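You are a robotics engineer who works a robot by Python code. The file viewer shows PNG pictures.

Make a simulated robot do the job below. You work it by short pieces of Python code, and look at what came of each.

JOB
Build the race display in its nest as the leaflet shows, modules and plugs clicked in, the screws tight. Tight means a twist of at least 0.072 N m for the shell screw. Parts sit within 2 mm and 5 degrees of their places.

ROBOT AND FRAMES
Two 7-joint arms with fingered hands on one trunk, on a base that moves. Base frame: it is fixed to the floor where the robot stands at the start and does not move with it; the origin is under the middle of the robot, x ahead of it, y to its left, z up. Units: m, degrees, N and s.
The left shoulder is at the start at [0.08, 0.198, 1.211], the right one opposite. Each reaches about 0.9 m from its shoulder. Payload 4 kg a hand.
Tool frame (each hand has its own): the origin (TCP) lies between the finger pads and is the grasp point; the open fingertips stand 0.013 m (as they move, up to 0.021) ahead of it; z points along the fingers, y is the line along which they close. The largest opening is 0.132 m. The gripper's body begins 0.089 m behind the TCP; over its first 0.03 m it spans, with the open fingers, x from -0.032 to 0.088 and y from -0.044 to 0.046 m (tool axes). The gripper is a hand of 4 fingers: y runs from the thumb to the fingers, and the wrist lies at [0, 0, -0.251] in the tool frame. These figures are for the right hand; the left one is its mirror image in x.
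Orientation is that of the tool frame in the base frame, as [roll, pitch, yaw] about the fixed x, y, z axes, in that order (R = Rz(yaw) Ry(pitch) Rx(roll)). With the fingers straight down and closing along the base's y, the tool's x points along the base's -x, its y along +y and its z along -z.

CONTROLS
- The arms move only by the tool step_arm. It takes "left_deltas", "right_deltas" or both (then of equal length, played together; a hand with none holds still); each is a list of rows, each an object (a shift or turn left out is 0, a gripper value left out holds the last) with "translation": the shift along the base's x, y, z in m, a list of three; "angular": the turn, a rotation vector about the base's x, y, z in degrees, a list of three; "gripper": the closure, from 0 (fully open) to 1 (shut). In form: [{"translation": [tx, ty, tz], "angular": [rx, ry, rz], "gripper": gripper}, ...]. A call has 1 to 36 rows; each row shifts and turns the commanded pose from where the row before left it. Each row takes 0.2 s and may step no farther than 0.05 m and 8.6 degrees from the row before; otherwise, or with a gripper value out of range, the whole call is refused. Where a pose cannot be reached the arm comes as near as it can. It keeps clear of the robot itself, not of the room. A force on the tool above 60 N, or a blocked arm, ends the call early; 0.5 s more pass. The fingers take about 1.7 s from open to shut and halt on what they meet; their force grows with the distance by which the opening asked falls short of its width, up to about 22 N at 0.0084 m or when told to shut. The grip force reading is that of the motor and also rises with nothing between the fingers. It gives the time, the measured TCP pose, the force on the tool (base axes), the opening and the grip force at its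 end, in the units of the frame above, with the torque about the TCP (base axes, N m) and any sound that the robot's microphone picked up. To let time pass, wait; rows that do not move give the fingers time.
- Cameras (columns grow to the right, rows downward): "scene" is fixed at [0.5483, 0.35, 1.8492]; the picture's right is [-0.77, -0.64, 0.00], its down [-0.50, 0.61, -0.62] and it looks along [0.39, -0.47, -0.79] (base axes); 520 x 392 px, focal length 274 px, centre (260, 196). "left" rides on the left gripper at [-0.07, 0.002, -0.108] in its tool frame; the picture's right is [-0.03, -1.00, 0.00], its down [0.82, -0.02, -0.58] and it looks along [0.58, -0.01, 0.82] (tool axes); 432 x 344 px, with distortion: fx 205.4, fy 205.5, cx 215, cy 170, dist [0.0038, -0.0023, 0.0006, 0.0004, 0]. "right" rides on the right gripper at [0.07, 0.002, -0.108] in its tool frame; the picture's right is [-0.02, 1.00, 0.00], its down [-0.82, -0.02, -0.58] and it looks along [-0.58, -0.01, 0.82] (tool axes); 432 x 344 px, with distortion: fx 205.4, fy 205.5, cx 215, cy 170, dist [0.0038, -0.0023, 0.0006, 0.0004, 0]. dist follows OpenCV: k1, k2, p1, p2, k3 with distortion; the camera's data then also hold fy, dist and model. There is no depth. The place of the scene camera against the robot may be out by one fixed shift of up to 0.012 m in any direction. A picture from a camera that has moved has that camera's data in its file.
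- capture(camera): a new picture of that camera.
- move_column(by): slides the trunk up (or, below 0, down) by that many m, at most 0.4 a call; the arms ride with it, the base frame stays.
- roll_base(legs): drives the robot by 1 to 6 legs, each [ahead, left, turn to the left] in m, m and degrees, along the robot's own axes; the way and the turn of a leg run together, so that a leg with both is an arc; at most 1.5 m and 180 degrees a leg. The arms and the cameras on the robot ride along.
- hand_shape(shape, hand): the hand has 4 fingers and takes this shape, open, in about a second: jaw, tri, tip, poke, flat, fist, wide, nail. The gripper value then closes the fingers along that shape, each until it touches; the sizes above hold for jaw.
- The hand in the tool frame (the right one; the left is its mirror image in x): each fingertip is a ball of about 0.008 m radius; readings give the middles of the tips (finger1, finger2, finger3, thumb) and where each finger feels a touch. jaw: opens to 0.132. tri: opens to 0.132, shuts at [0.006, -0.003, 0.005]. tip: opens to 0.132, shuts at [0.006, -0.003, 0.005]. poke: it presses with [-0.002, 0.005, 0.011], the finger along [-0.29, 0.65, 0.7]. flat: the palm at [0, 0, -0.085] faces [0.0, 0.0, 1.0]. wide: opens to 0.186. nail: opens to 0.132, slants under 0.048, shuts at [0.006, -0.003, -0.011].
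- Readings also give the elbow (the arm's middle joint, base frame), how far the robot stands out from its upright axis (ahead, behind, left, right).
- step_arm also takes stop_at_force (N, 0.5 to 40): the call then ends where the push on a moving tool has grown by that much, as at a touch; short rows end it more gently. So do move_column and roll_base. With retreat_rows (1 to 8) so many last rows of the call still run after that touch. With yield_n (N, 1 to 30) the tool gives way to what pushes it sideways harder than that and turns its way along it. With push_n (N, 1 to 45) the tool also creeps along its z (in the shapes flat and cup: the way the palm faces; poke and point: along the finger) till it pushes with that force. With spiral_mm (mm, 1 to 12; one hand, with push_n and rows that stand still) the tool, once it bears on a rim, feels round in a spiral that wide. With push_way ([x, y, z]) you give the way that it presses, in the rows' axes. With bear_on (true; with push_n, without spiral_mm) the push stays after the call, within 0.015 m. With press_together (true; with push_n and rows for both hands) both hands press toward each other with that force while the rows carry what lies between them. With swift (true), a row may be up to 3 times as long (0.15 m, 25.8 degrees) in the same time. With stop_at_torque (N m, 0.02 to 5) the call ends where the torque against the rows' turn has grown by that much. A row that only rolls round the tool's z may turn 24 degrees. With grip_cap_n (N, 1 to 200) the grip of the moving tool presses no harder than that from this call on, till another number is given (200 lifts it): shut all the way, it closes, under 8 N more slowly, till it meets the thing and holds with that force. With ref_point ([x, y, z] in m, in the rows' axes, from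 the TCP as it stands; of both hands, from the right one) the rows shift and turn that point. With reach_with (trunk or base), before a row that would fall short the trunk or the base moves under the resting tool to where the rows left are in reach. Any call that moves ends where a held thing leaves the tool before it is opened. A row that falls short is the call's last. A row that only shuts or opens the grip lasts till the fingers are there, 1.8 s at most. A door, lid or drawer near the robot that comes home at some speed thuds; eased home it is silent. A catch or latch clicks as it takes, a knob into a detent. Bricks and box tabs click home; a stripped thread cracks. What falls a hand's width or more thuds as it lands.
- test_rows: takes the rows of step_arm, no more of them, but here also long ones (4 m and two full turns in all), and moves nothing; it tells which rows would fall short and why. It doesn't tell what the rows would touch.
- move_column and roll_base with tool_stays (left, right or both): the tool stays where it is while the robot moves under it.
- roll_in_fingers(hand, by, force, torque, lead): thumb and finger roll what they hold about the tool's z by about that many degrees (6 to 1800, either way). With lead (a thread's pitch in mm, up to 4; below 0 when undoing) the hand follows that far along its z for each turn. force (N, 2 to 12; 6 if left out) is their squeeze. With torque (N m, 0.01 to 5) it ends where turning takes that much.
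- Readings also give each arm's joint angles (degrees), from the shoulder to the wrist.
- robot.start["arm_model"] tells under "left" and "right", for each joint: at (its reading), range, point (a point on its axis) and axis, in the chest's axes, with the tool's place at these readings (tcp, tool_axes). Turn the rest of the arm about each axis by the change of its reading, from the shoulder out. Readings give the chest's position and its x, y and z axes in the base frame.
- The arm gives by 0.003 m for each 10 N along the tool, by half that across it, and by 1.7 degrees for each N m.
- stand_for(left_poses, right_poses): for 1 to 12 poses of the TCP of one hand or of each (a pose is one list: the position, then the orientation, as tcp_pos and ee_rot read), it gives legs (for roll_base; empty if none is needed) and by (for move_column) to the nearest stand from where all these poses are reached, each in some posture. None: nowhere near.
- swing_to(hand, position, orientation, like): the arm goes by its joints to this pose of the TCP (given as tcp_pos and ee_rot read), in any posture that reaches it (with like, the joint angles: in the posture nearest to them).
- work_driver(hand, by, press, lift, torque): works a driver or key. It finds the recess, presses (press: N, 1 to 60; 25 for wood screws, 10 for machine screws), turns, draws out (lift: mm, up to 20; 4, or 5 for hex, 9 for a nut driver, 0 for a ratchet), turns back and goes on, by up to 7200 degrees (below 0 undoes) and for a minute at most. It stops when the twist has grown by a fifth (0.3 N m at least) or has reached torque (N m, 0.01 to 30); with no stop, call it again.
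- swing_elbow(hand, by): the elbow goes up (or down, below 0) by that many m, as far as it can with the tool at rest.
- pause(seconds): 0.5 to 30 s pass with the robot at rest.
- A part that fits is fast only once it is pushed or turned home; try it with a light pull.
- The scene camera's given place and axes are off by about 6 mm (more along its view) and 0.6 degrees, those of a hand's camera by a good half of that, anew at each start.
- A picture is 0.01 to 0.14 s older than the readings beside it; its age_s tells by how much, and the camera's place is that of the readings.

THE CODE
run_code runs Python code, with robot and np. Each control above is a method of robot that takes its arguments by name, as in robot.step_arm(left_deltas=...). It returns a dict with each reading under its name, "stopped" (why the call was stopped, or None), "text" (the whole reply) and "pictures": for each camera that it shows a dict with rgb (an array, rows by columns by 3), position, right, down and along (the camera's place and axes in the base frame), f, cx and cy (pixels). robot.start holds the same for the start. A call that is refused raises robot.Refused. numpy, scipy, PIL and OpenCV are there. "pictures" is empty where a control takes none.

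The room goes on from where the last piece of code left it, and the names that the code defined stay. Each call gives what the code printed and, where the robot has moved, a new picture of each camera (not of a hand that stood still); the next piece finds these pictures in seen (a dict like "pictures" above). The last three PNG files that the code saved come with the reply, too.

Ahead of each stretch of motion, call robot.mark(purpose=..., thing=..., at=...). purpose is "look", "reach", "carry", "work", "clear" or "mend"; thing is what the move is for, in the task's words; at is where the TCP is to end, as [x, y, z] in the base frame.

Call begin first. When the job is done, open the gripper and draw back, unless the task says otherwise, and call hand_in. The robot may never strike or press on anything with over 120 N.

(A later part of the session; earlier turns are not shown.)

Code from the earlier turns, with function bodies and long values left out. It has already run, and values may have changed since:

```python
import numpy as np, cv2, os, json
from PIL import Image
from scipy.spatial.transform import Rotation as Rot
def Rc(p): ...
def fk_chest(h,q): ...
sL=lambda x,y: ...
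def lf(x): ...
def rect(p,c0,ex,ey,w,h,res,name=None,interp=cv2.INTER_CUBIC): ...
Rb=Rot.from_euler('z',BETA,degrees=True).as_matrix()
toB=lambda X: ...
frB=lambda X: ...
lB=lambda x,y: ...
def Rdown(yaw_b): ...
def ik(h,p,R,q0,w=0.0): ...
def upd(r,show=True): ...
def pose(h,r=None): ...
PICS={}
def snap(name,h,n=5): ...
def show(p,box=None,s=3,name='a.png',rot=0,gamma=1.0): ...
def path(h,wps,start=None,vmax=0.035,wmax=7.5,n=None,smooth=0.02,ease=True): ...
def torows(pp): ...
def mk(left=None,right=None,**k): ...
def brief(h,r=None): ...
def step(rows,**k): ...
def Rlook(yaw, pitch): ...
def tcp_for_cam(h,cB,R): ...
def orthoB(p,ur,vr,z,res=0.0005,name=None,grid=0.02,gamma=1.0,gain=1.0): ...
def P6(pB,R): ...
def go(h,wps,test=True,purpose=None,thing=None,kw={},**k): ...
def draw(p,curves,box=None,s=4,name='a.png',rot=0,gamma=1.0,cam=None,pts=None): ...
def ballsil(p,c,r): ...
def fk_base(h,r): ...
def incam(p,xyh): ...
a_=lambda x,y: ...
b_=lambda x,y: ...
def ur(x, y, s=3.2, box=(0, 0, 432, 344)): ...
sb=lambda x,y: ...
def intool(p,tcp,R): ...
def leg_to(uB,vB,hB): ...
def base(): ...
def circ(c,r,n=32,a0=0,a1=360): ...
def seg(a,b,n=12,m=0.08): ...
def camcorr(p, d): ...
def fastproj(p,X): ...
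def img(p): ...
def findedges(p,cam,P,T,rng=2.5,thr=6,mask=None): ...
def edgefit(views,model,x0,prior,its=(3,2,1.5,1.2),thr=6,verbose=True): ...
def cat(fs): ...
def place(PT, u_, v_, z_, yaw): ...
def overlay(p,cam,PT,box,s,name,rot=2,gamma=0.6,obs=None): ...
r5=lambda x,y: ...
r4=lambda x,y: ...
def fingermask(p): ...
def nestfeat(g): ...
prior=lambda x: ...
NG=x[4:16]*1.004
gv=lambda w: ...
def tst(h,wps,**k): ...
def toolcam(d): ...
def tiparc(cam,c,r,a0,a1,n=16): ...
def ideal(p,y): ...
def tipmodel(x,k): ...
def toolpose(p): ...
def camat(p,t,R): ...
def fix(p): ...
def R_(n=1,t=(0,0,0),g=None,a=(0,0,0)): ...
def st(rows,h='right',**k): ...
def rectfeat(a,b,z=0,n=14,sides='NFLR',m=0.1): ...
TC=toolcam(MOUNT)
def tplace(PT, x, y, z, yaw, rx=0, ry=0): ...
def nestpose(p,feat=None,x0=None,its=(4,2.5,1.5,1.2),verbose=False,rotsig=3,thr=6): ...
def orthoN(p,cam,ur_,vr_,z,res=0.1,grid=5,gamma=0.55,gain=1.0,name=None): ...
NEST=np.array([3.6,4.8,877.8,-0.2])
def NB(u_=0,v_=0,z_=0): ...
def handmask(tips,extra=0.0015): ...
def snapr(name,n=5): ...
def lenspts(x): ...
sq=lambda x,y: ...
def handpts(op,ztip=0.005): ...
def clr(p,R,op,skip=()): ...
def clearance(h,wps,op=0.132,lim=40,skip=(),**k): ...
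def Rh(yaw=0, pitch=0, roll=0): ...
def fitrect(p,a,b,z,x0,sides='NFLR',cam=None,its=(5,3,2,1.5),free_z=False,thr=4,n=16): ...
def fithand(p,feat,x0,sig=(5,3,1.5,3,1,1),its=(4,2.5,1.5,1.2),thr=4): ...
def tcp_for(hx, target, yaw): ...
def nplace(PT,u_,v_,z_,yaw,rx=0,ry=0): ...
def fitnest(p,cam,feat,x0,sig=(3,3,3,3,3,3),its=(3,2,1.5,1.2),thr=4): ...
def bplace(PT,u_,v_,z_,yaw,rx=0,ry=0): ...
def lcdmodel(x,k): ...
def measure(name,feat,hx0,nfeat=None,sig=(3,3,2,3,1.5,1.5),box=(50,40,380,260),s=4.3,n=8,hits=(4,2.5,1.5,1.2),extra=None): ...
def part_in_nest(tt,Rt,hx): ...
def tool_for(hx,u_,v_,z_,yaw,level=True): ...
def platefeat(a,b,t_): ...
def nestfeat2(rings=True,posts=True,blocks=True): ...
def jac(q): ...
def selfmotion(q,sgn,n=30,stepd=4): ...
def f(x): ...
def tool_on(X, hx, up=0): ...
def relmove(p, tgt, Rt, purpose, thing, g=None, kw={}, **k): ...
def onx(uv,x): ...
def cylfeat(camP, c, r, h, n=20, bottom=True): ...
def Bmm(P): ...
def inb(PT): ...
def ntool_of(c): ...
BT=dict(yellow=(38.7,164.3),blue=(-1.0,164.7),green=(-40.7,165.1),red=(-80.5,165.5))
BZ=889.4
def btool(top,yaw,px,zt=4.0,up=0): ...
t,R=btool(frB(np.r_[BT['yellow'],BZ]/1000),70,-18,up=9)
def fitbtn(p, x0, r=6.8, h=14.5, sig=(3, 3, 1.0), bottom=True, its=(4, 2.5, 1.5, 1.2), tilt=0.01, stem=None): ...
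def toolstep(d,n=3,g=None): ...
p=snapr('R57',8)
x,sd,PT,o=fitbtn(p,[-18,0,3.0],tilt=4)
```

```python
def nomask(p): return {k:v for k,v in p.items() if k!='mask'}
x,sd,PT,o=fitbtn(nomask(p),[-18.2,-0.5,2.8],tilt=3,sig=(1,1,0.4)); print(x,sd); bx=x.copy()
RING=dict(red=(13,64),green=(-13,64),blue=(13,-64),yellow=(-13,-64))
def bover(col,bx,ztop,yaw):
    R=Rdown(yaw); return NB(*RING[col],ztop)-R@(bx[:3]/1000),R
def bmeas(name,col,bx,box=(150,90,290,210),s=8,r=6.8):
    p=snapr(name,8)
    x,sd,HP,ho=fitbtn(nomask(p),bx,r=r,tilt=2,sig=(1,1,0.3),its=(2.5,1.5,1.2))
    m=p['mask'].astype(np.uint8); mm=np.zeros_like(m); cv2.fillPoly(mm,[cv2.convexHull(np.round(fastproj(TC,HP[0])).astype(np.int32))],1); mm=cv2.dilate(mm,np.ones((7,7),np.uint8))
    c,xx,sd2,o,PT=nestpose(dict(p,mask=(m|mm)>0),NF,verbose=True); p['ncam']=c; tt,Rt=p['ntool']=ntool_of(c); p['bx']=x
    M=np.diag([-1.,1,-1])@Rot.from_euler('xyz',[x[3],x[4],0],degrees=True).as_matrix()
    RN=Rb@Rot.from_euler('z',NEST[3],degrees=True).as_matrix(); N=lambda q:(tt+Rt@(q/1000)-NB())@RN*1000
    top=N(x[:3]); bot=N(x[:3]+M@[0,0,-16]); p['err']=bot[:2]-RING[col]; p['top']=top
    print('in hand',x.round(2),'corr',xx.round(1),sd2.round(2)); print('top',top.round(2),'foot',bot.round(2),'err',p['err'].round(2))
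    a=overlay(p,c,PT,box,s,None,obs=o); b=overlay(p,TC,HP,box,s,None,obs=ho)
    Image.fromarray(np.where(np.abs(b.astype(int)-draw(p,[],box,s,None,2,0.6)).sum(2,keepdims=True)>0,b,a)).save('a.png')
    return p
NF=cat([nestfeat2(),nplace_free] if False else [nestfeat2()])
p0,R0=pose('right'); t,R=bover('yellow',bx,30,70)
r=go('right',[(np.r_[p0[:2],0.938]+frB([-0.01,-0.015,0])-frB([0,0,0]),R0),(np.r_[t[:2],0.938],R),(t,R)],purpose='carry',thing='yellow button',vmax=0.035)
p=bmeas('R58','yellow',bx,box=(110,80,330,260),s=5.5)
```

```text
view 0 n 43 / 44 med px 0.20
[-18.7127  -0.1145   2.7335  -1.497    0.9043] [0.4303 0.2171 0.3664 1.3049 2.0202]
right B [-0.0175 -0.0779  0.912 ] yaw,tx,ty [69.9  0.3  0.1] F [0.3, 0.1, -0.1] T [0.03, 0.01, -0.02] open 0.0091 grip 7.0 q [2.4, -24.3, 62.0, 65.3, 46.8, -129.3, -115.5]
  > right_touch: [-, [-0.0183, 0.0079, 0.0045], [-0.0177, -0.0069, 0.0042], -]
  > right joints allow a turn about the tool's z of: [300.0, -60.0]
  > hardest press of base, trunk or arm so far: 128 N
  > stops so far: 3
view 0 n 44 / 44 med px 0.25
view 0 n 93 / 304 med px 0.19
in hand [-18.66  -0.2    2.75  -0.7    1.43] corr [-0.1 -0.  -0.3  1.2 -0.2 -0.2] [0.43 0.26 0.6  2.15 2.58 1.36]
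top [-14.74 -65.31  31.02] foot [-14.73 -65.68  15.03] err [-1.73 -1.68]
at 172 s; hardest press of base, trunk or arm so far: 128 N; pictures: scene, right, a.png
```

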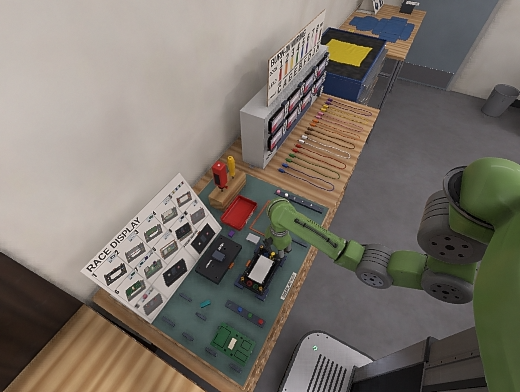

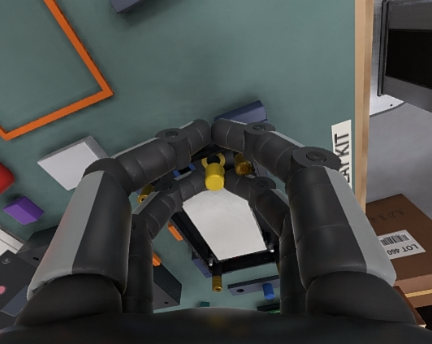

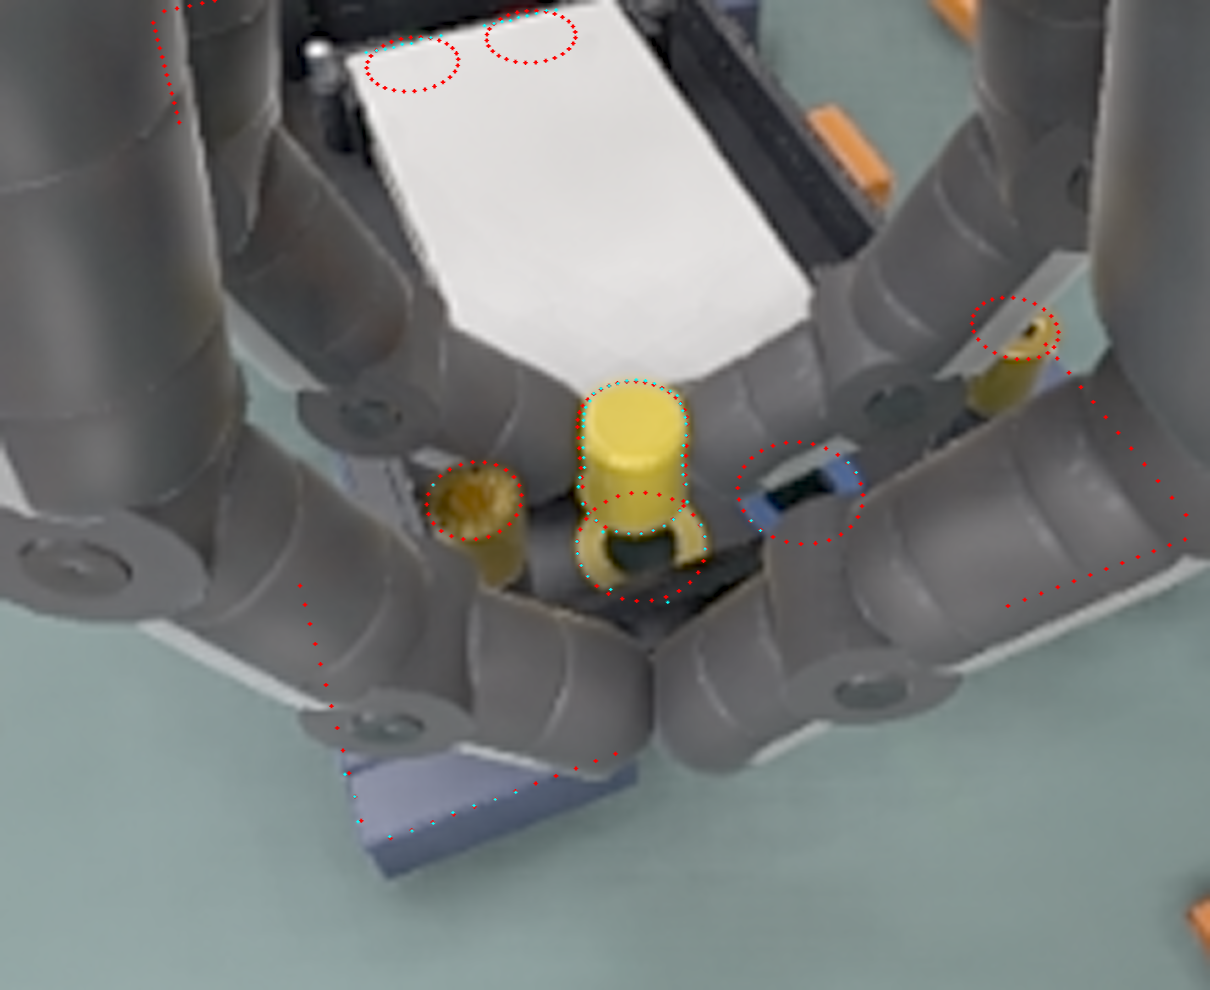

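```python
def loc(F,u_,v_,z_,yaw=0):
    Rz=Rot.from_euler('z',yaw,degrees=True).as_matrix(); return F[0]@Rz.T+[u_,v_,z_],F[1]@Rz.T
BLF=loc(rectfeat(26.67,48.8,0,16,'FLRN',m=0.05),-0.65,0.3,14.3)
def nf_btn(side,rings):
    F=[nestfeat2(rings=False),BLF]+[circ([*RING[c_],0],NG[2],28) for c_ in rings]
    return cat(F)
NF=nf_btn(-1,['yellow','blue'])
p=bmeas('R58','yellow',bx,box=(110,80,330,290),s=5)
```

```text
view 0 n 44 / 44 med px 0.26
view 0 n 110 / 312 med px 0.13
in hand [-18.66  -0.2    2.75  -0.68   1.44] corr [-0.   0.  -0.4  1.3 -0.1 -0.7] [0.42 0.26 0.54 2.04 2.46 1.34]
top [-14.62 -65.24  30.89] foot [-14.62 -65.61  14.89] err [-1.62 -1.61]
at 172 s; hardest press of base, trunk or arm so far: 128 N; pictures: a.png
```

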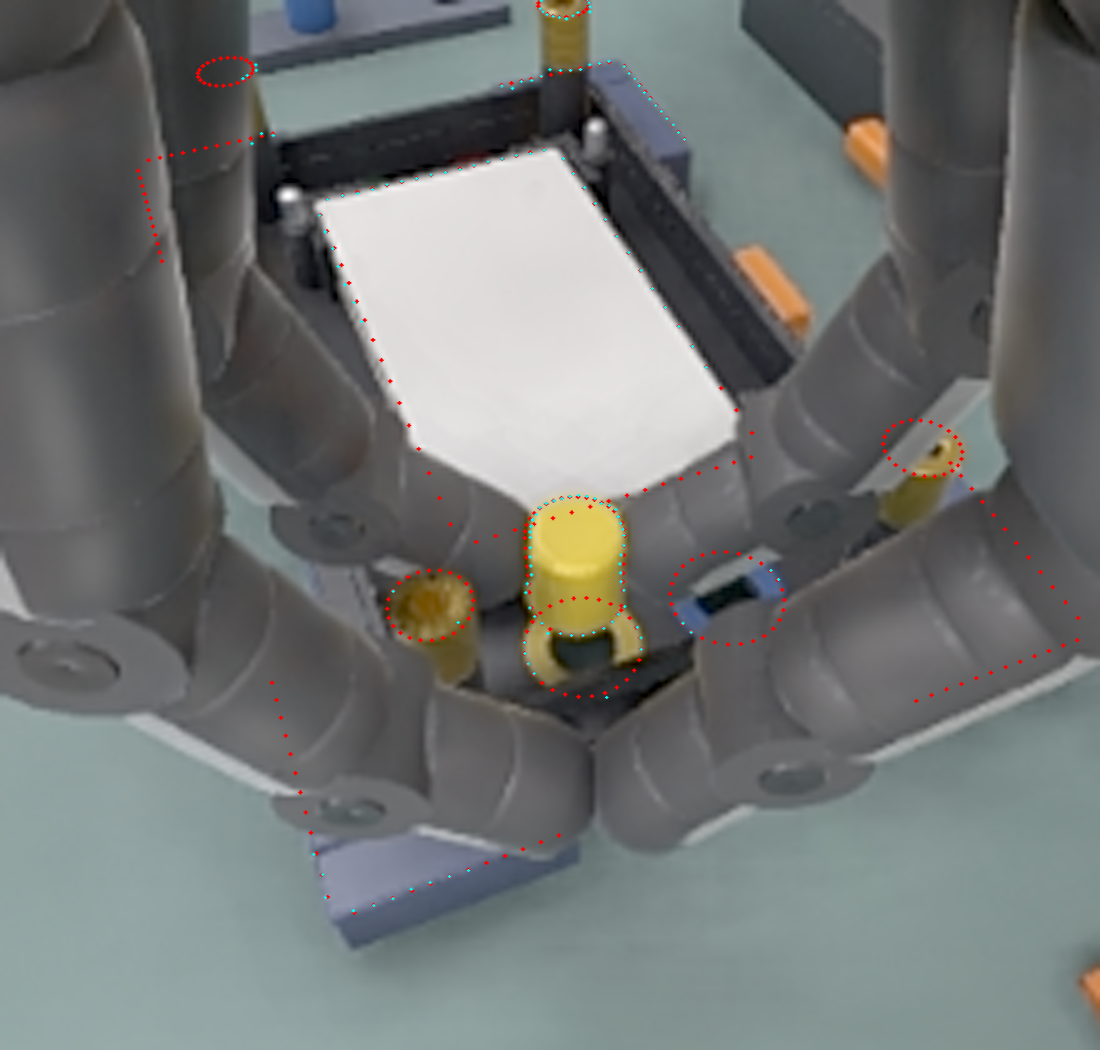

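```python
def nudge(d,n=3,f=2.5):
    d=np.array(d,float)/1000
    rows=R_(1,[d[0]*0.6,d[1]*0.6,d[2]*0.3])+R_(1,[d[0]*0.4,d[1]*0.4,d[2]*0.4])+R_(1,[0,0,d[2]*0.3])
    return st(rows,stop_at_force=f)
r=nudge([1.6,1.45,-10])
p=bmeas('R59','yellow',p['bx'],box=(150,110,290,230),s=8)
```

```text
right B [-0.0163 -0.0755  0.901 ] yaw,tx,ty [69.8  0.2  0. ] F [0.8, -0.4, 0.5] T [-0.01, 0.05, 0.0] open 0.0091 grip 6.8 q [1.9, -23.5, 60.2, 65.0, 45.4, -127.2, -116.4]
  > right_touch: [-, [-0.0189, 0.0074, 0.0053], [-0.0182, -0.0072, 0.0051], -]
  > right joints allow a turn about the tool's z of: [300.0, -60.0]
  > hardest press of base, trunk or arm so far: 128 N
  > stops so far: 3
  tips [[0.0181, 0.0054, 0.0021], [-0.0174, 0.0114, 0.0036], [-0.019, -0.0131, 0.0043], [0.0179, -0.0084, 0.0035]]
view 0 n 42 / 44 med px 0.28
view 0 n 109 / 312 med px 0.13
in hand [-18.89  -0.36   2.76  -0.6    1.61] corr [-0.5 -0.1 -0.2  1.6  0.6 -0. ] [0.39 0.25 0.48 1.9  2.5  1.34]
top [-13.17 -62.81  20.88] foot [-13.18 -63.22   4.88] err [-0.18  0.78]
at 173 s; hardest press of base, trunk or arm so far: 128 N; pictures: scene, right, a.png
```

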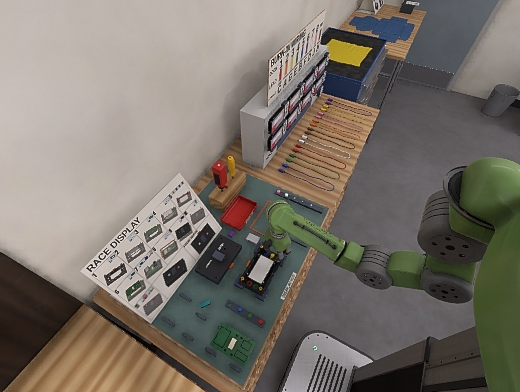

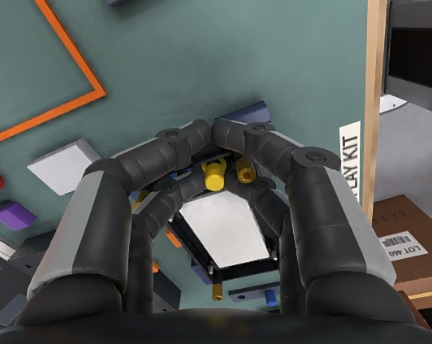

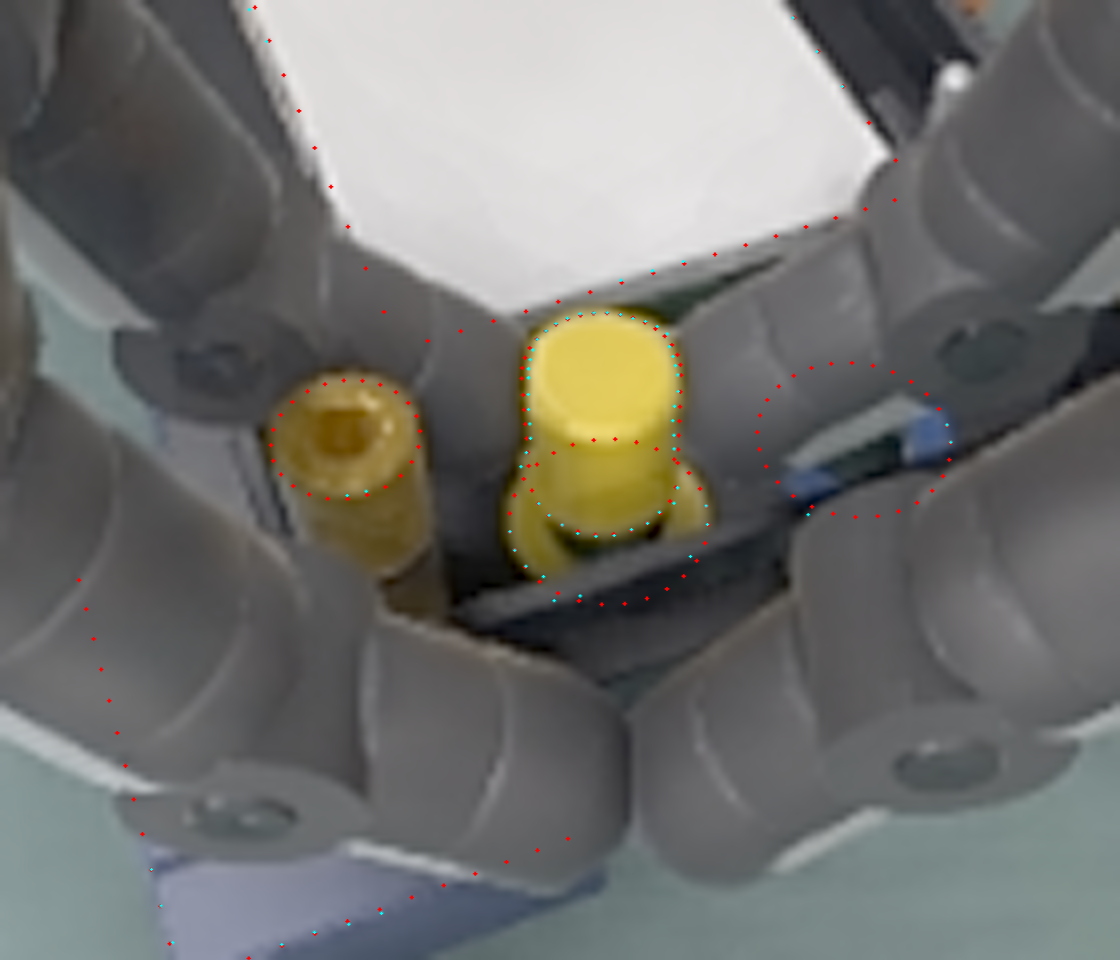

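```python
r=nudge([0.15,-0.8,-3.3])
p=bmeas('R60','yellow',p['bx'],box=(150,110,290,230),s=8)
```

```text
right B [-0.0149 -0.0763  0.8985] yaw,tx,ty [69.9  0.2  0. ] F [-0.3, 0.5, 0.5] T [0.01, 0.01, 0.03] open 0.0091 grip 7.7 q [2.1, -23.1, 59.6, 64.8, 45.0, -126.6, -117.0]
  > right_touch: [-, [-0.0198, 0.007, 0.0054], [-0.018, -0.0076, 0.0046], -]
  > right joints allow a turn about the tool's z of: [300.0, -60.0]
  > hardest press of base, trunk or arm so far: 128 N
  > stops so far: 3
  tips [[0.0181, 0.0054, 0.0021], [-0.0174, 0.0114, 0.0036], [-0.019, -0.0131, 0.0043], [0.0179, -0.0084, 0.0035]]
view 0 n 44 / 44 med px 0.36
view 0 n 100 / 312 med px 0.16
in hand [-19.07  -0.17   2.86  -0.11   0.45] corr [-0.5 -0.2 -0.1  1.5  0.2 -1. ] [0.41 0.25 0.53 2.02 2.45 1.51]
top [-12.39 -63.82  18.18] foot [-12.41 -63.87   2.18] err [0.59 0.13]
at 174 s; hardest press of base, trunk or arm so far: 128 N; pictures: scene, a.png
```

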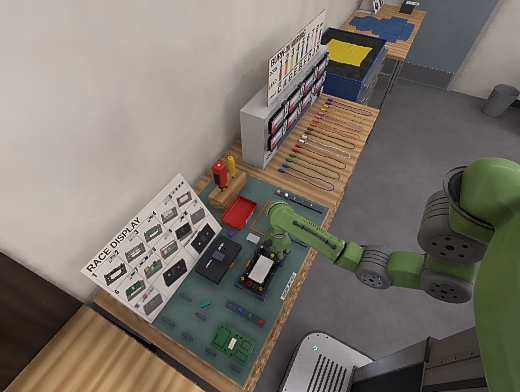

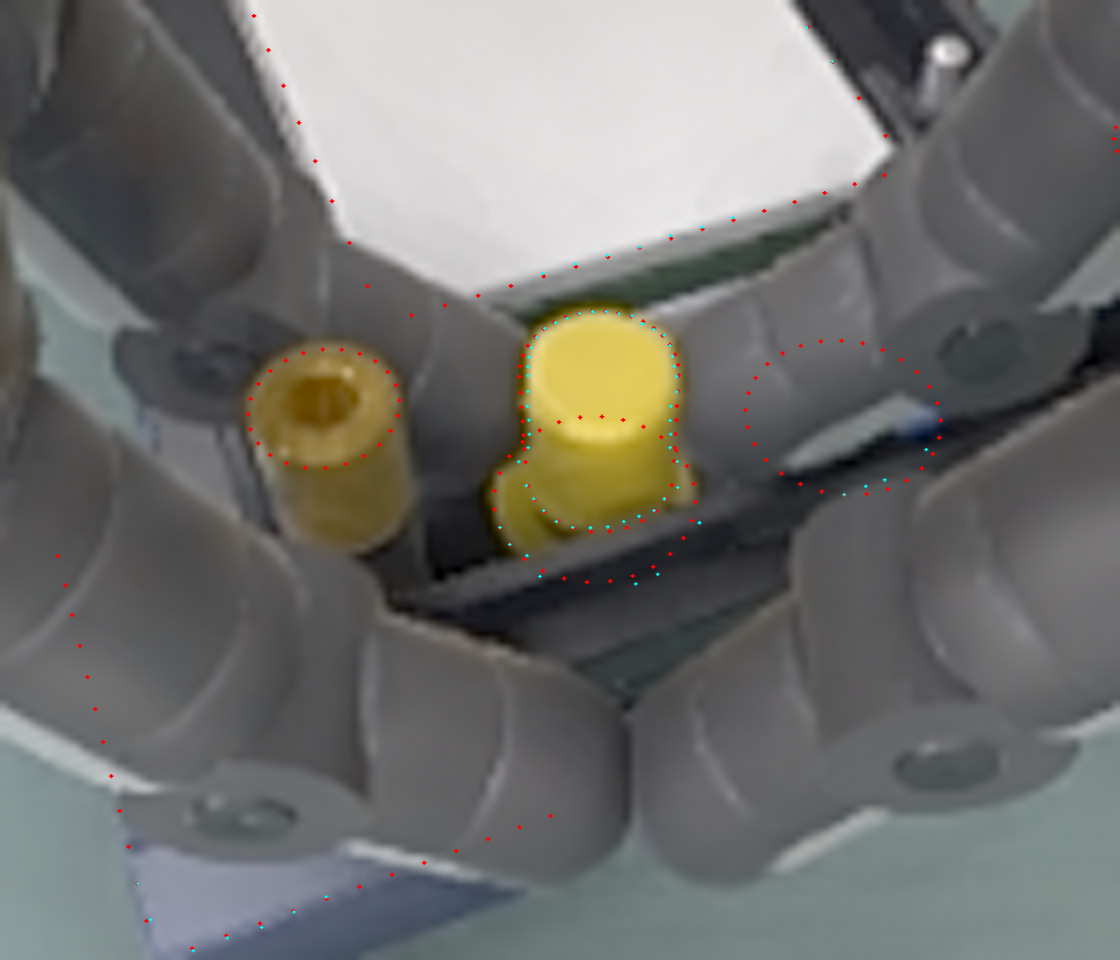

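```python
r=nudge([-0.4,0,-3.0],f=2)
p=bmeas('R61','yellow',p['bx'],box=(150,110,290,230),s=8)
```

```text
STOPPED: stopped in row 3 (right hand): the force on the tool changed by as much as was asked; the commanded pose now lies on the row's line, as far along as the tool got
right B [-0.0164 -0.0766  0.8981] yaw,tx,ty [69.9  0.3 -0. ] F [-1.4, 0.8, 1.3] T [0.02, 0.0, 0.0] open 0.0092 grip 6.7 q [2.1, -23.2, 59.6, 64.9, 45.0, -126.5, -117.2]
  > right_touch: [-, [-0.0198, 0.0082, 0.0047], [-0.0175, -0.0074, 0.0048], -]
  > right joints allow a turn about the tool's z of: [300.0, -60.0]
  > hardest press of base, trunk or arm so far: 128 N
  > stops so far: 3
  > stopped in row 3 (right hand): the force on the tool changed by as much as was asked; the commanded pose now lies on the row's line, as far along as the tool got
  tips [[0.0181, 0.0054, 0.0021], [-0.0174, 0.0114, 0.0036], [-0.0183, -0.0117, 0.0051], [0.0179, -0.0084, 0.0035]]
view 0 n 44 / 44 med px 0.42
view 0 n 102 / 312 med px 0.17
in hand [-19.12  -0.08   2.94   0.13  -0.19] corr [ 0.5 -0.3  0.1  0.6  0.8  1. ] [0.44 0.24 0.57 2.09 2.47 1.65]
top [-12.59 -63.88  17.54] foot [-12.63 -63.75   1.54] err [0.37 0.25]
at 175 s; hardest press of base, trunk or arm so far: 128 N; pictures: scene, a.png
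```

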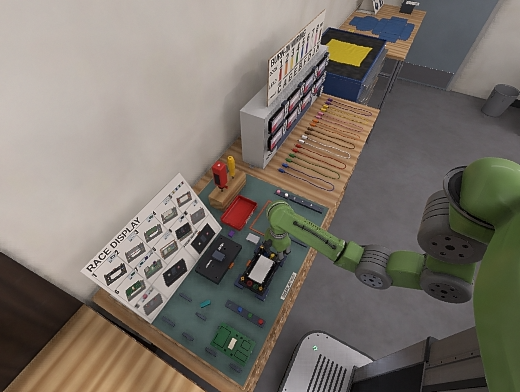

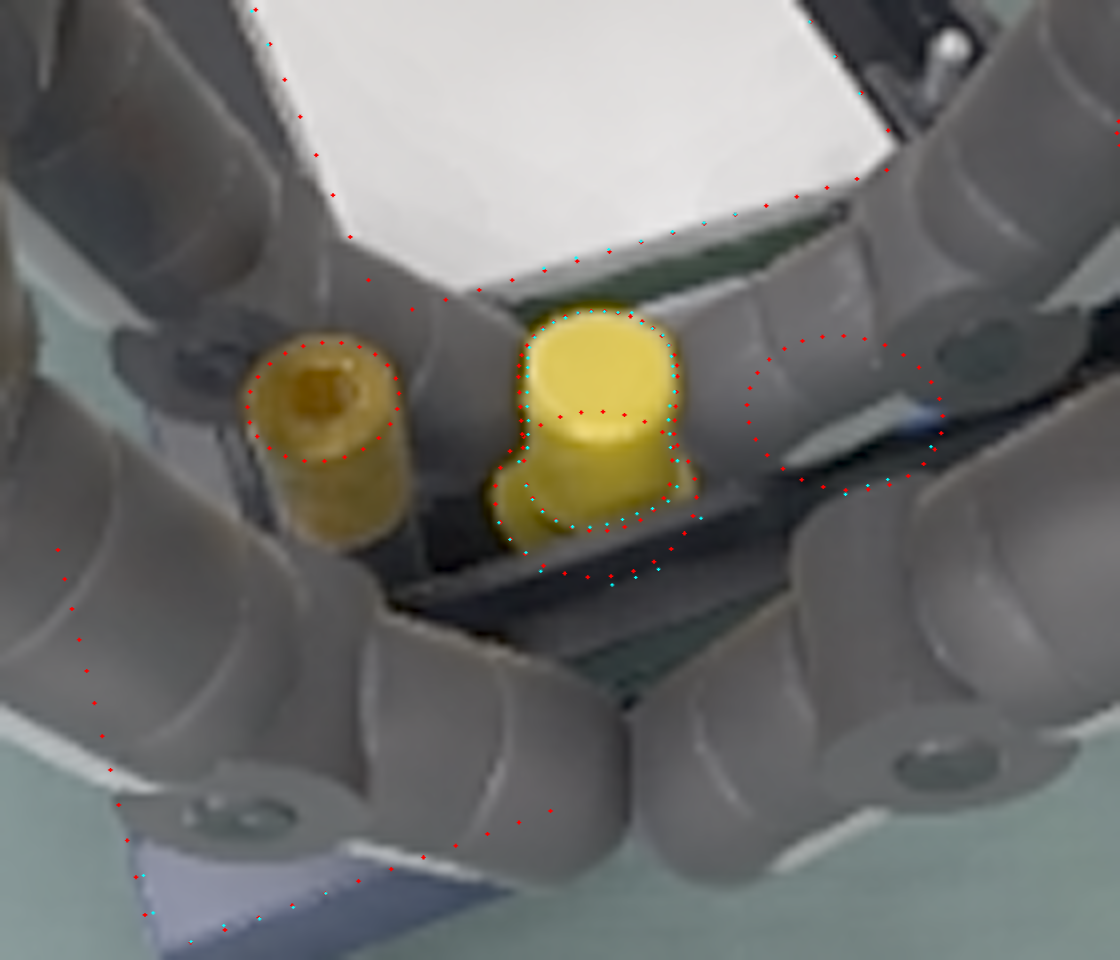

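```python
robot.mark(purpose='clear',thing='yellow button',at=[float(x) for x in pose('right')[0]+[0,0,0.038]])
r=st(R_(1,g=gv(0.0175)))
r=st(R_(1,(0,0,0.004))+R_(1,(0,0,0.011),g=gv(0.022))+R_(1,(0,0,0.015))+R_(1,(0,0,0.008)))
def bcheck(name,cols,box=(130,70,310,230),s=6.5,p=None):
    p=p or snapr(name,8)
    c,xx,sd2,o,PT=nestpose(p,NF,verbose=True); p['ncam']=c; p['ntool']=ntool_of(c)
    RN=Rb@Rot.from_euler('z',NEST[3],degrees=True).as_matrix(); cp=(c['position']-NB())@RN*1000; PTs=[]
    for col in cols:
        model=lambda x,k:place(cylfeat(cp,x[:3],6.8,x[2],bottom=False),*NEST)
        x0=np.r_[RING[col],14.5]
        x,sd,obs=edgefit([(p,lambda x:c)],model,x0,lambda x:(x-x0)/np.array([0.6,0.6,3]),its=(3,2,1.5),thr=6); print(col,x.round(2),sd.round(2)); PTs.append(model(x,0))
    overlay(p,c,cat(PTs+[PT]),box,s,'a.png',gamma=0.7)
    return p
p=bcheck('R62',['yellow'])
```

```text
right B [-0.0164 -0.0766  0.8982] yaw,tx,ty [70.   0.3 -0. ] F [1.3, -0.2, 1.1] T [0.04, -0.03, 0.12] open 0.0173 grip 0.0 q [2.2, -23.1, 59.6, 64.9, 45.0, -126.5, -117.3]
  > left_mean force: [-0.16, 0.01, -0.22]
  > right_mean force: [0.0, 0.34, 1.38]
  > right_touch: [-, [-0.0243, 0.0157, 0.0062], [-0.0127, -0.0149, 0.0073], -]
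  > right joints allow a turn about the tool's z of: [300.0, -60.0]
  > hardest press of base, trunk or arm so far: 128 N
  > stops so far: 3
  tips [[0.0175, 0.0154, 0.0052], [-0.0181, 0.0137, 0.0038], [-0.0178, -0.0135, 0.0042], [0.017, -0.0171, 0.0053]]
right B [-0.0159 -0.0768  0.9361] yaw,tx,ty [69.9  0.2  0. ] F [1.0, -0.3, -0.8] T [-0.01, -0.02, 0.0] open 0.0224 grip 0.1 q [2.0, -25.7, 66.8, 64.7, 49.9, -134.1, -112.0]
  > right joints allow a turn about the tool's z of: [290.0, -80.0]
  > hardest press of base, trunk or arm so far: 128 N
  > stops so far: 3
  tips [[0.0181, 0.0194, 0.0054], [-0.0179, 0.0186, 0.005], [-0.0174, -0.02, 0.0063], [0.019, -0.0188, 0.005]]
view 0 n 168 / 312 med px 0.18
view 0 n 30 / 32 med px 0.10
yellow [-13.09 -64.05  15.24] [0.23 0.52 0.9 ]
at 178 s; hardest press of base, trunk or arm so far: 128 N; pictures: scene, right, a.png
```

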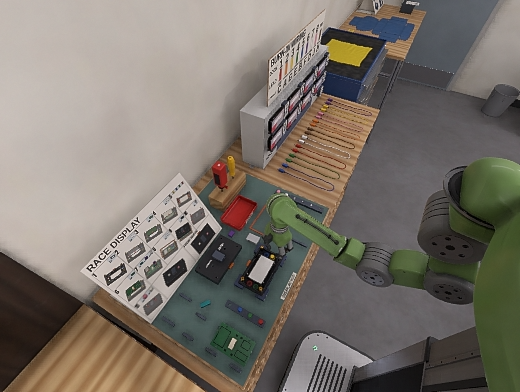

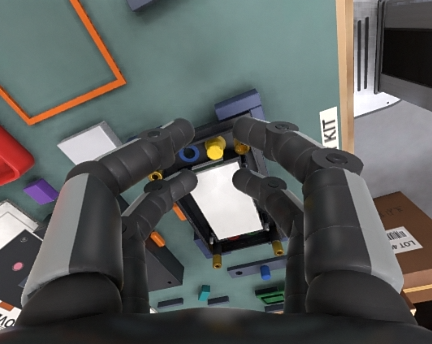

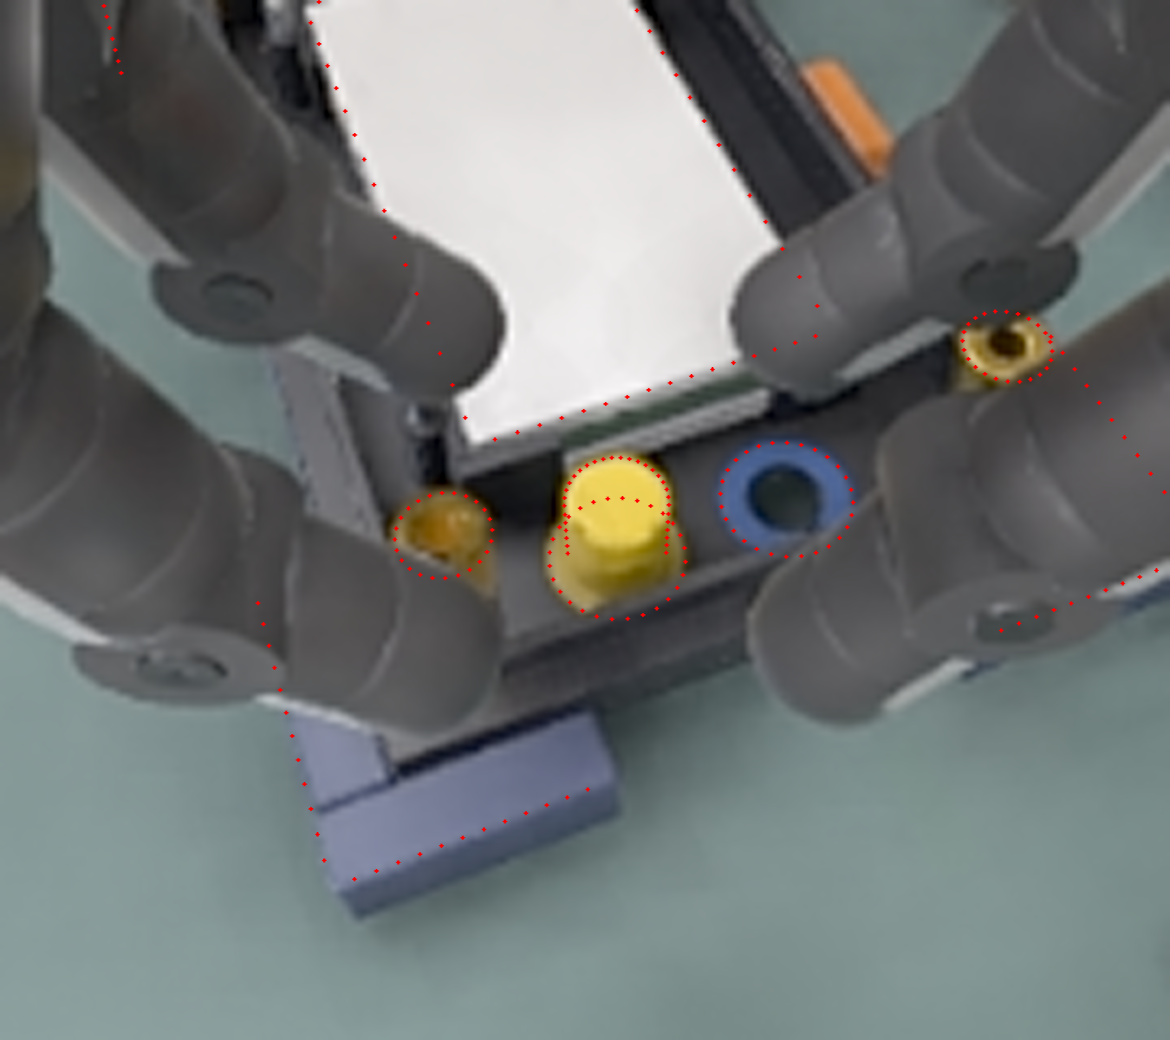

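```python
NFL=cat([circ([13,64,0],NG[2],28),circ([-13,64,0],NG[2],28),circ([36.5,70.5,NG[6]],NG[5],24)]+[seg([su*NG[7],52,NG[9]],[su*NG[7],NG[8],NG[9]],12) for su in(1,-1)]+[seg([su*26,NG[8],NG[9]],[su*NG[7],NG[8],NG[9]],12) for su in(1,-1)])
for n in('R55','R56','R57'):
    c,x,sd,o,PT=nestpose(PICS[n],NFL,verbose=True); print(x.round(1),sd.round(1)); PICS[n]['ncam']=c
for col,names in dict(red=['R53','R54','R55','R56','R57'],green=['R52','R53','R54','R55','R57'],blue=['R52','R53','R62']).items():
    cams=[PICS[n]['ncam'] for n in names]
    V=[(PICS[n],(lambda c:(lambda x:c))(c_)) for n,c_ in zip(names,cams)]
    model=lambda x,k:inb(cylfeat(Bmm(cams[k]['position']),x[:3],x[3],x[4]))
    x0=np.array([*BT[col],889.4,6.6,14.8])
    x,sd,obs=edgefit(V,model,x0,lambda x:(x-x0)/np.array([5,5,1,0.5,1]),its=(3,2.5,2,1.5),thr=6,verbose=False); print(col,x,sd); BT[col]=tuple(x[:2])
ims=[orthoB(dict(PICS[n],**{k:PICS[n]['ncam'][k] for k in PICS[n]['ncam'] if k not in('rgb','rgbf')}),(-0.11,0.06),(0.15,0.33),0.882,res=0.0003,grid=0.02,gamma=0.7) for n in('R53','R55','R57')]
Image.fromarray(np.hstack(ims)).save('a.png')
```

```text
view 0 n 80 / 128 med px 0.17
[-1.2  0.2  0.1  1.  -2.6 -4. ] [0.3 0.3 0.3 2.2 2.3 1.5]
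view 0 n 72 / 128 med px 0.21
[-0.5 -0.2  0.   0.9 -3.3 -5.5] [0.3 0.2 0.3 2.2 2.3 1.5]
view 0 n 73 / 128 med px 0.15
[-1.7 -0.4  0.2  0.6 -2.3 -4.7] [0.3 0.3 0.4 2.3 2.3 1.5]
red [-81.5627 165.6704 888.2795   6.834   14.2233] [0.2    0.1945 0.286  0.0465 0.1846]
green [-40.9177 164.2985 889.1023   6.6444  14.1514] [0.1162 0.2105 0.2703 0.0769 0.301 ]
blue [ -1.2676 164.464  889.4833   6.6031  14.9218] [0.1334 0.976  0.5525 0.1403 0.3342]
at 178 s; hardest press of base, trunk or arm so far: 128 N; pictures: a.png
```

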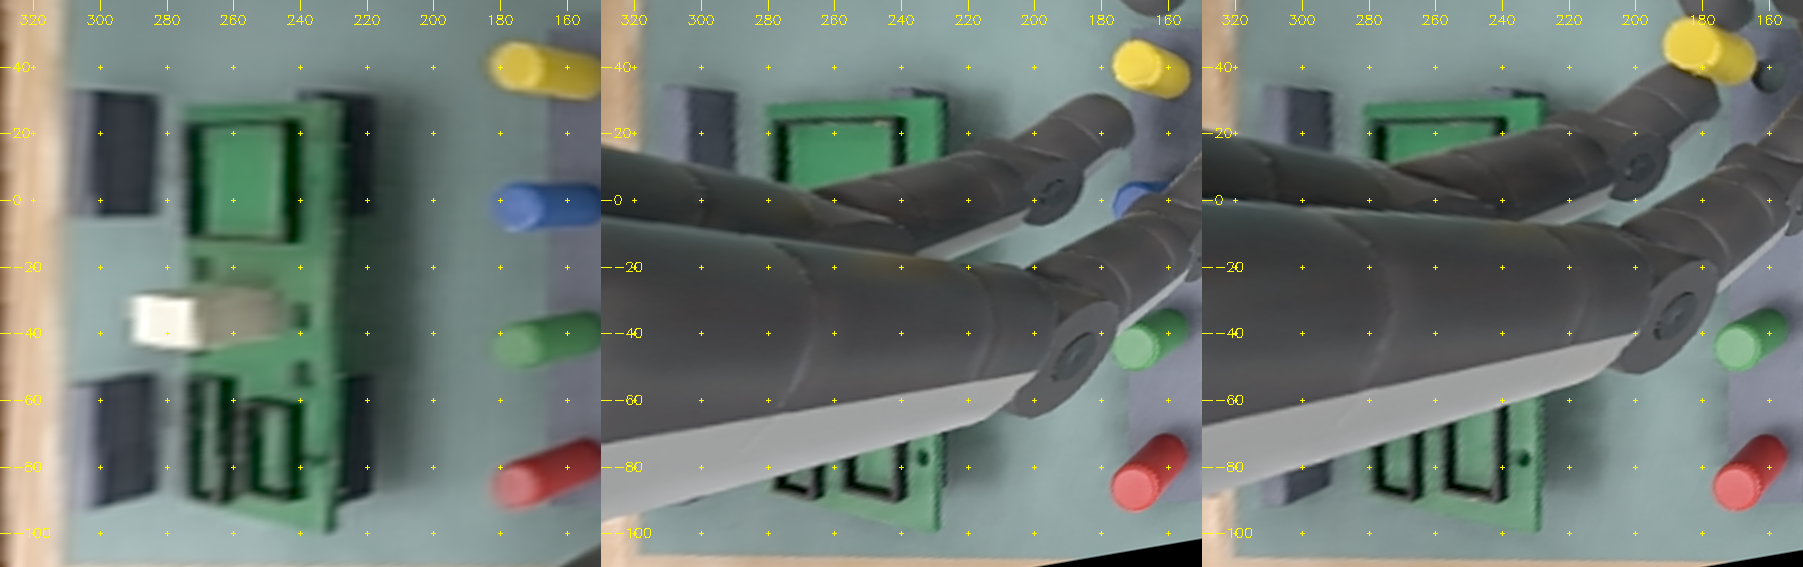

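```python
BT['red']=(-81.2,165.2); BT['green']=(-40.9,164.7); BT['blue']=(-1.1,164.5); BZ=889.2
def breach(p,col,yaw,px,zt,name):
    t,R=btool(frB(np.r_[BT[col],BZ]/1000),yaw,px,zt)
    t0,R0=p['ntool']
    r=go('right',[(np.r_[t[:2],0.93]*[1,1,1],R,gv(0.0225)),(t+[0,0,0.012],R),(t,R)],purpose='reach',thing=col+' button',start=(t0,R0),smooth=0.03)
    q=snapr(name,6); x,sd,PT,o=fitbtn(q,[px,0,zt],sig=(3,3,0.7)); print(x,sd); q['bx']=x
    uv=fastproj(TC,PT[0]).mean(0).astype(int)
    overlay(q,TC,PT,(uv[0]-55,uv[1]-40,uv[0]+55,uv[1]+40),10,'a.png',gamma=0.8,obs=o)
    return q
p=breach(PICS['R62'],'red',70,18,3.3,'R63')
```

```text
right B [-0.0738  0.1827  0.8902] yaw,tx,ty [69.8  0.2  0.2] F [0.2, -0.4, 0.3] T [-0.03, 0.02, -0.01] open 0.0224 grip 0.1 q [-38.4, -18.8, 63.3, 52.8, 41.1, -120.1, -80.4]
  > right joints allow a turn about the tool's z of: [260.0, -100.0]
  > hardest press of base, trunk or arm so far: 128 N
  > stops so far: 3
view 0 n 44 / 44 med px 0.23
[18.3139 -0.2944  2.5427 -0.      0.0001] [0.2636 0.0879 0.5663 0.01   0.01  ]
at 180 s; hardest press of base, trunk or arm so far: 128 N; pictures: scene, right, a.png
```

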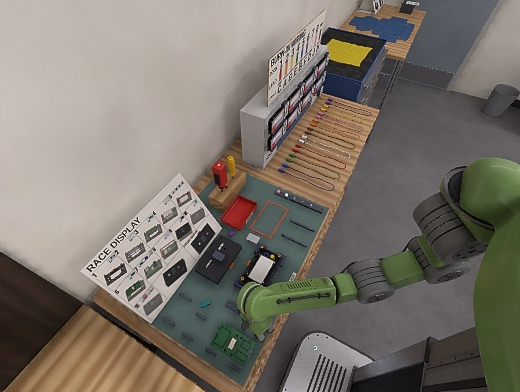

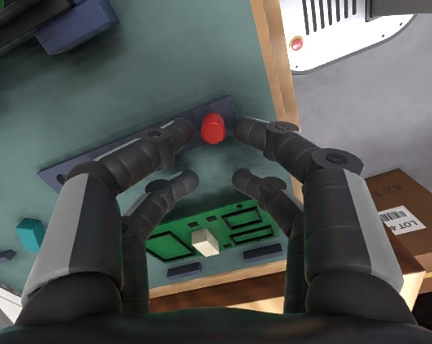

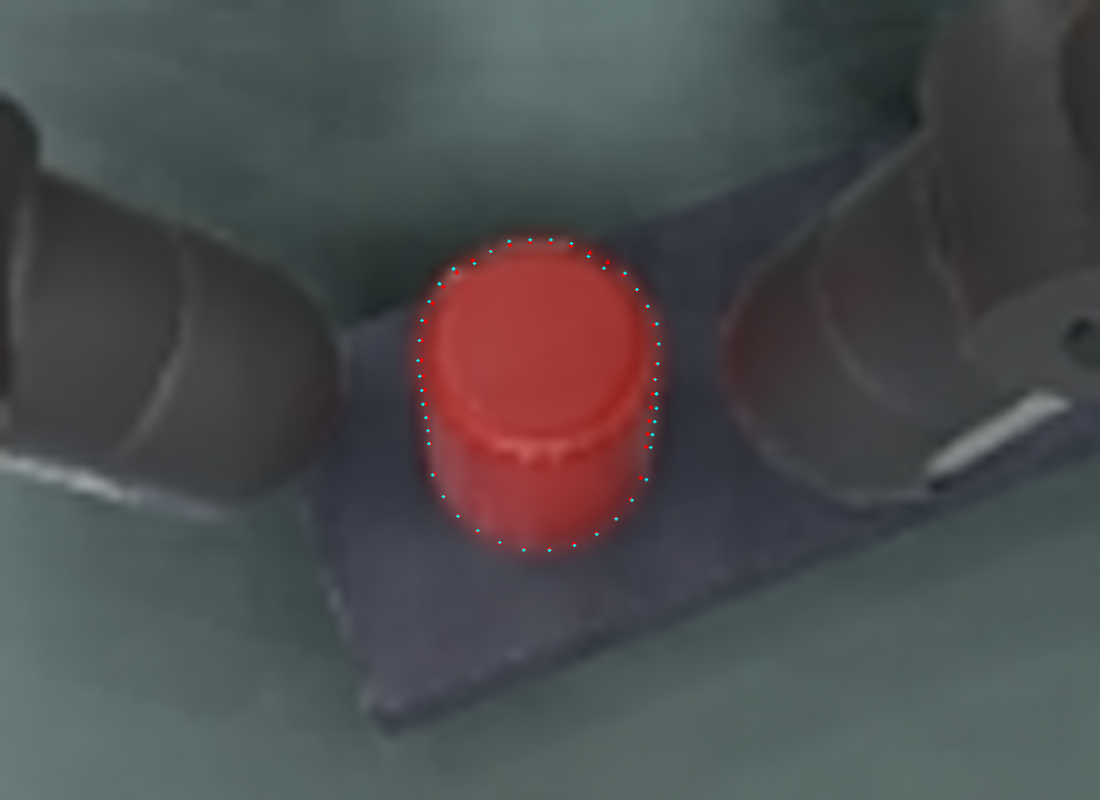

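```python
def bcarry(p,col,yaw,name,rings,ztop=25,box=(130,60,310,220)):
    global NF
    r=st(R_(1,g=gv(0.004)),grip_cap_n=7)
    q=snapr(name+'a',4); x,sd,PT,o=fitbtn(nomask(q),p['bx'],tilt=1,sig=(1,1,0.3),its=(2.5,1.5,1.2)); print('in hand',x.round(2))
    t0=frB(np.r_[BT[col],BZ]/1000)-pose('right')[1]@(p['bx'][:3]/1000); R0=pose('right')[1]
    t,R=bover(col,x,ztop,yaw)
    r=go('right',[(t0+[0,0,0.012],R0),(t0+[0,0,0.046]+0.15*np.r_[(t-t0)[:2],0],R),(np.r_[t[:2],0.936],R),(t+[0,0,0.01],R),(t,R)],purpose='carry',thing=col+' button',start=(t0,R0),smooth=0.012,vmax=0.03)
    NF=nf_btn(0,rings)
    return bmeas(name,col,x,box=box,s=6.5)
p=bcarry(PICS['R63'],'red',70,'R64',['red','green'])
```

```text
right B [-0.0736  0.183   0.8903] yaw,tx,ty [69.8  0.2  0. ] F [0.5, -1.1, -0.9] T [0.01, 0.02, 0.01] open 0.0092 grip 7.0 q [-38.4, -18.8, 63.2, 52.9, 41.0, -120.0, -80.5]
  > left_mean force: [0.47, 0.07, 0.27]
  > right_mean force: [-0.13, 0.07, 0.01]
  > right_touch: [[0.0181, 0.0067, 0.005], -, -, [0.0194, -0.0069, 0.0044]]
  > right joints allow a turn about the tool's z of: [260.0, -100.0]
  > hardest press of base, trunk or arm so far: 128 N
  > stops so far: 3
  tips [[0.0176, 0.0124, 0.0046], [-0.0181, 0.0086, 0.0031], [-0.0178, -0.0055, 0.0034], [0.0179, -0.012, 0.0052]]
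view 0 n 39 / 44 med px 0.26
in hand [18.33 -0.3   2.55  0.46  0.41]
right B [0.021  0.0877 0.9065] yaw,tx,ty [69.9 -0.3 -0.2] F [0.0, 0.5, -0.6] T [0.01, 0.0, 0.02] open 0.0074 grip 6.5 q [-20.6, -9.2, 59.1, 48.8, 41.8, -122.1, -97.2]
  > right_touch: [[0.0181, 0.0066, 0.0047], -, -, [0.019, -0.0065, 0.0048]]
  > right joints allow a turn about the tool's z of: [280.0, -80.0]
  > hardest press of base, trunk or arm so far: 128 N
  > stops so far: 3
view 0 n 37 / 44 med px 0.24
view 0 n 112 / 312 med px 0.21
in hand [18.17 -0.08  2.54  1.9   1.86] corr [-0.1 -0.5 -0.   2.1 -1.2  3.3] [0.34 0.32 0.25 2.39 2.4  1.78]
top [10.27 65.09 26.13] foot [ 9.67 64.75 10.14] err [-3.33  0.75]
at 184 s; hardest press of base, trunk or arm so far: 128 N; pictures: scene, right, a.png
```

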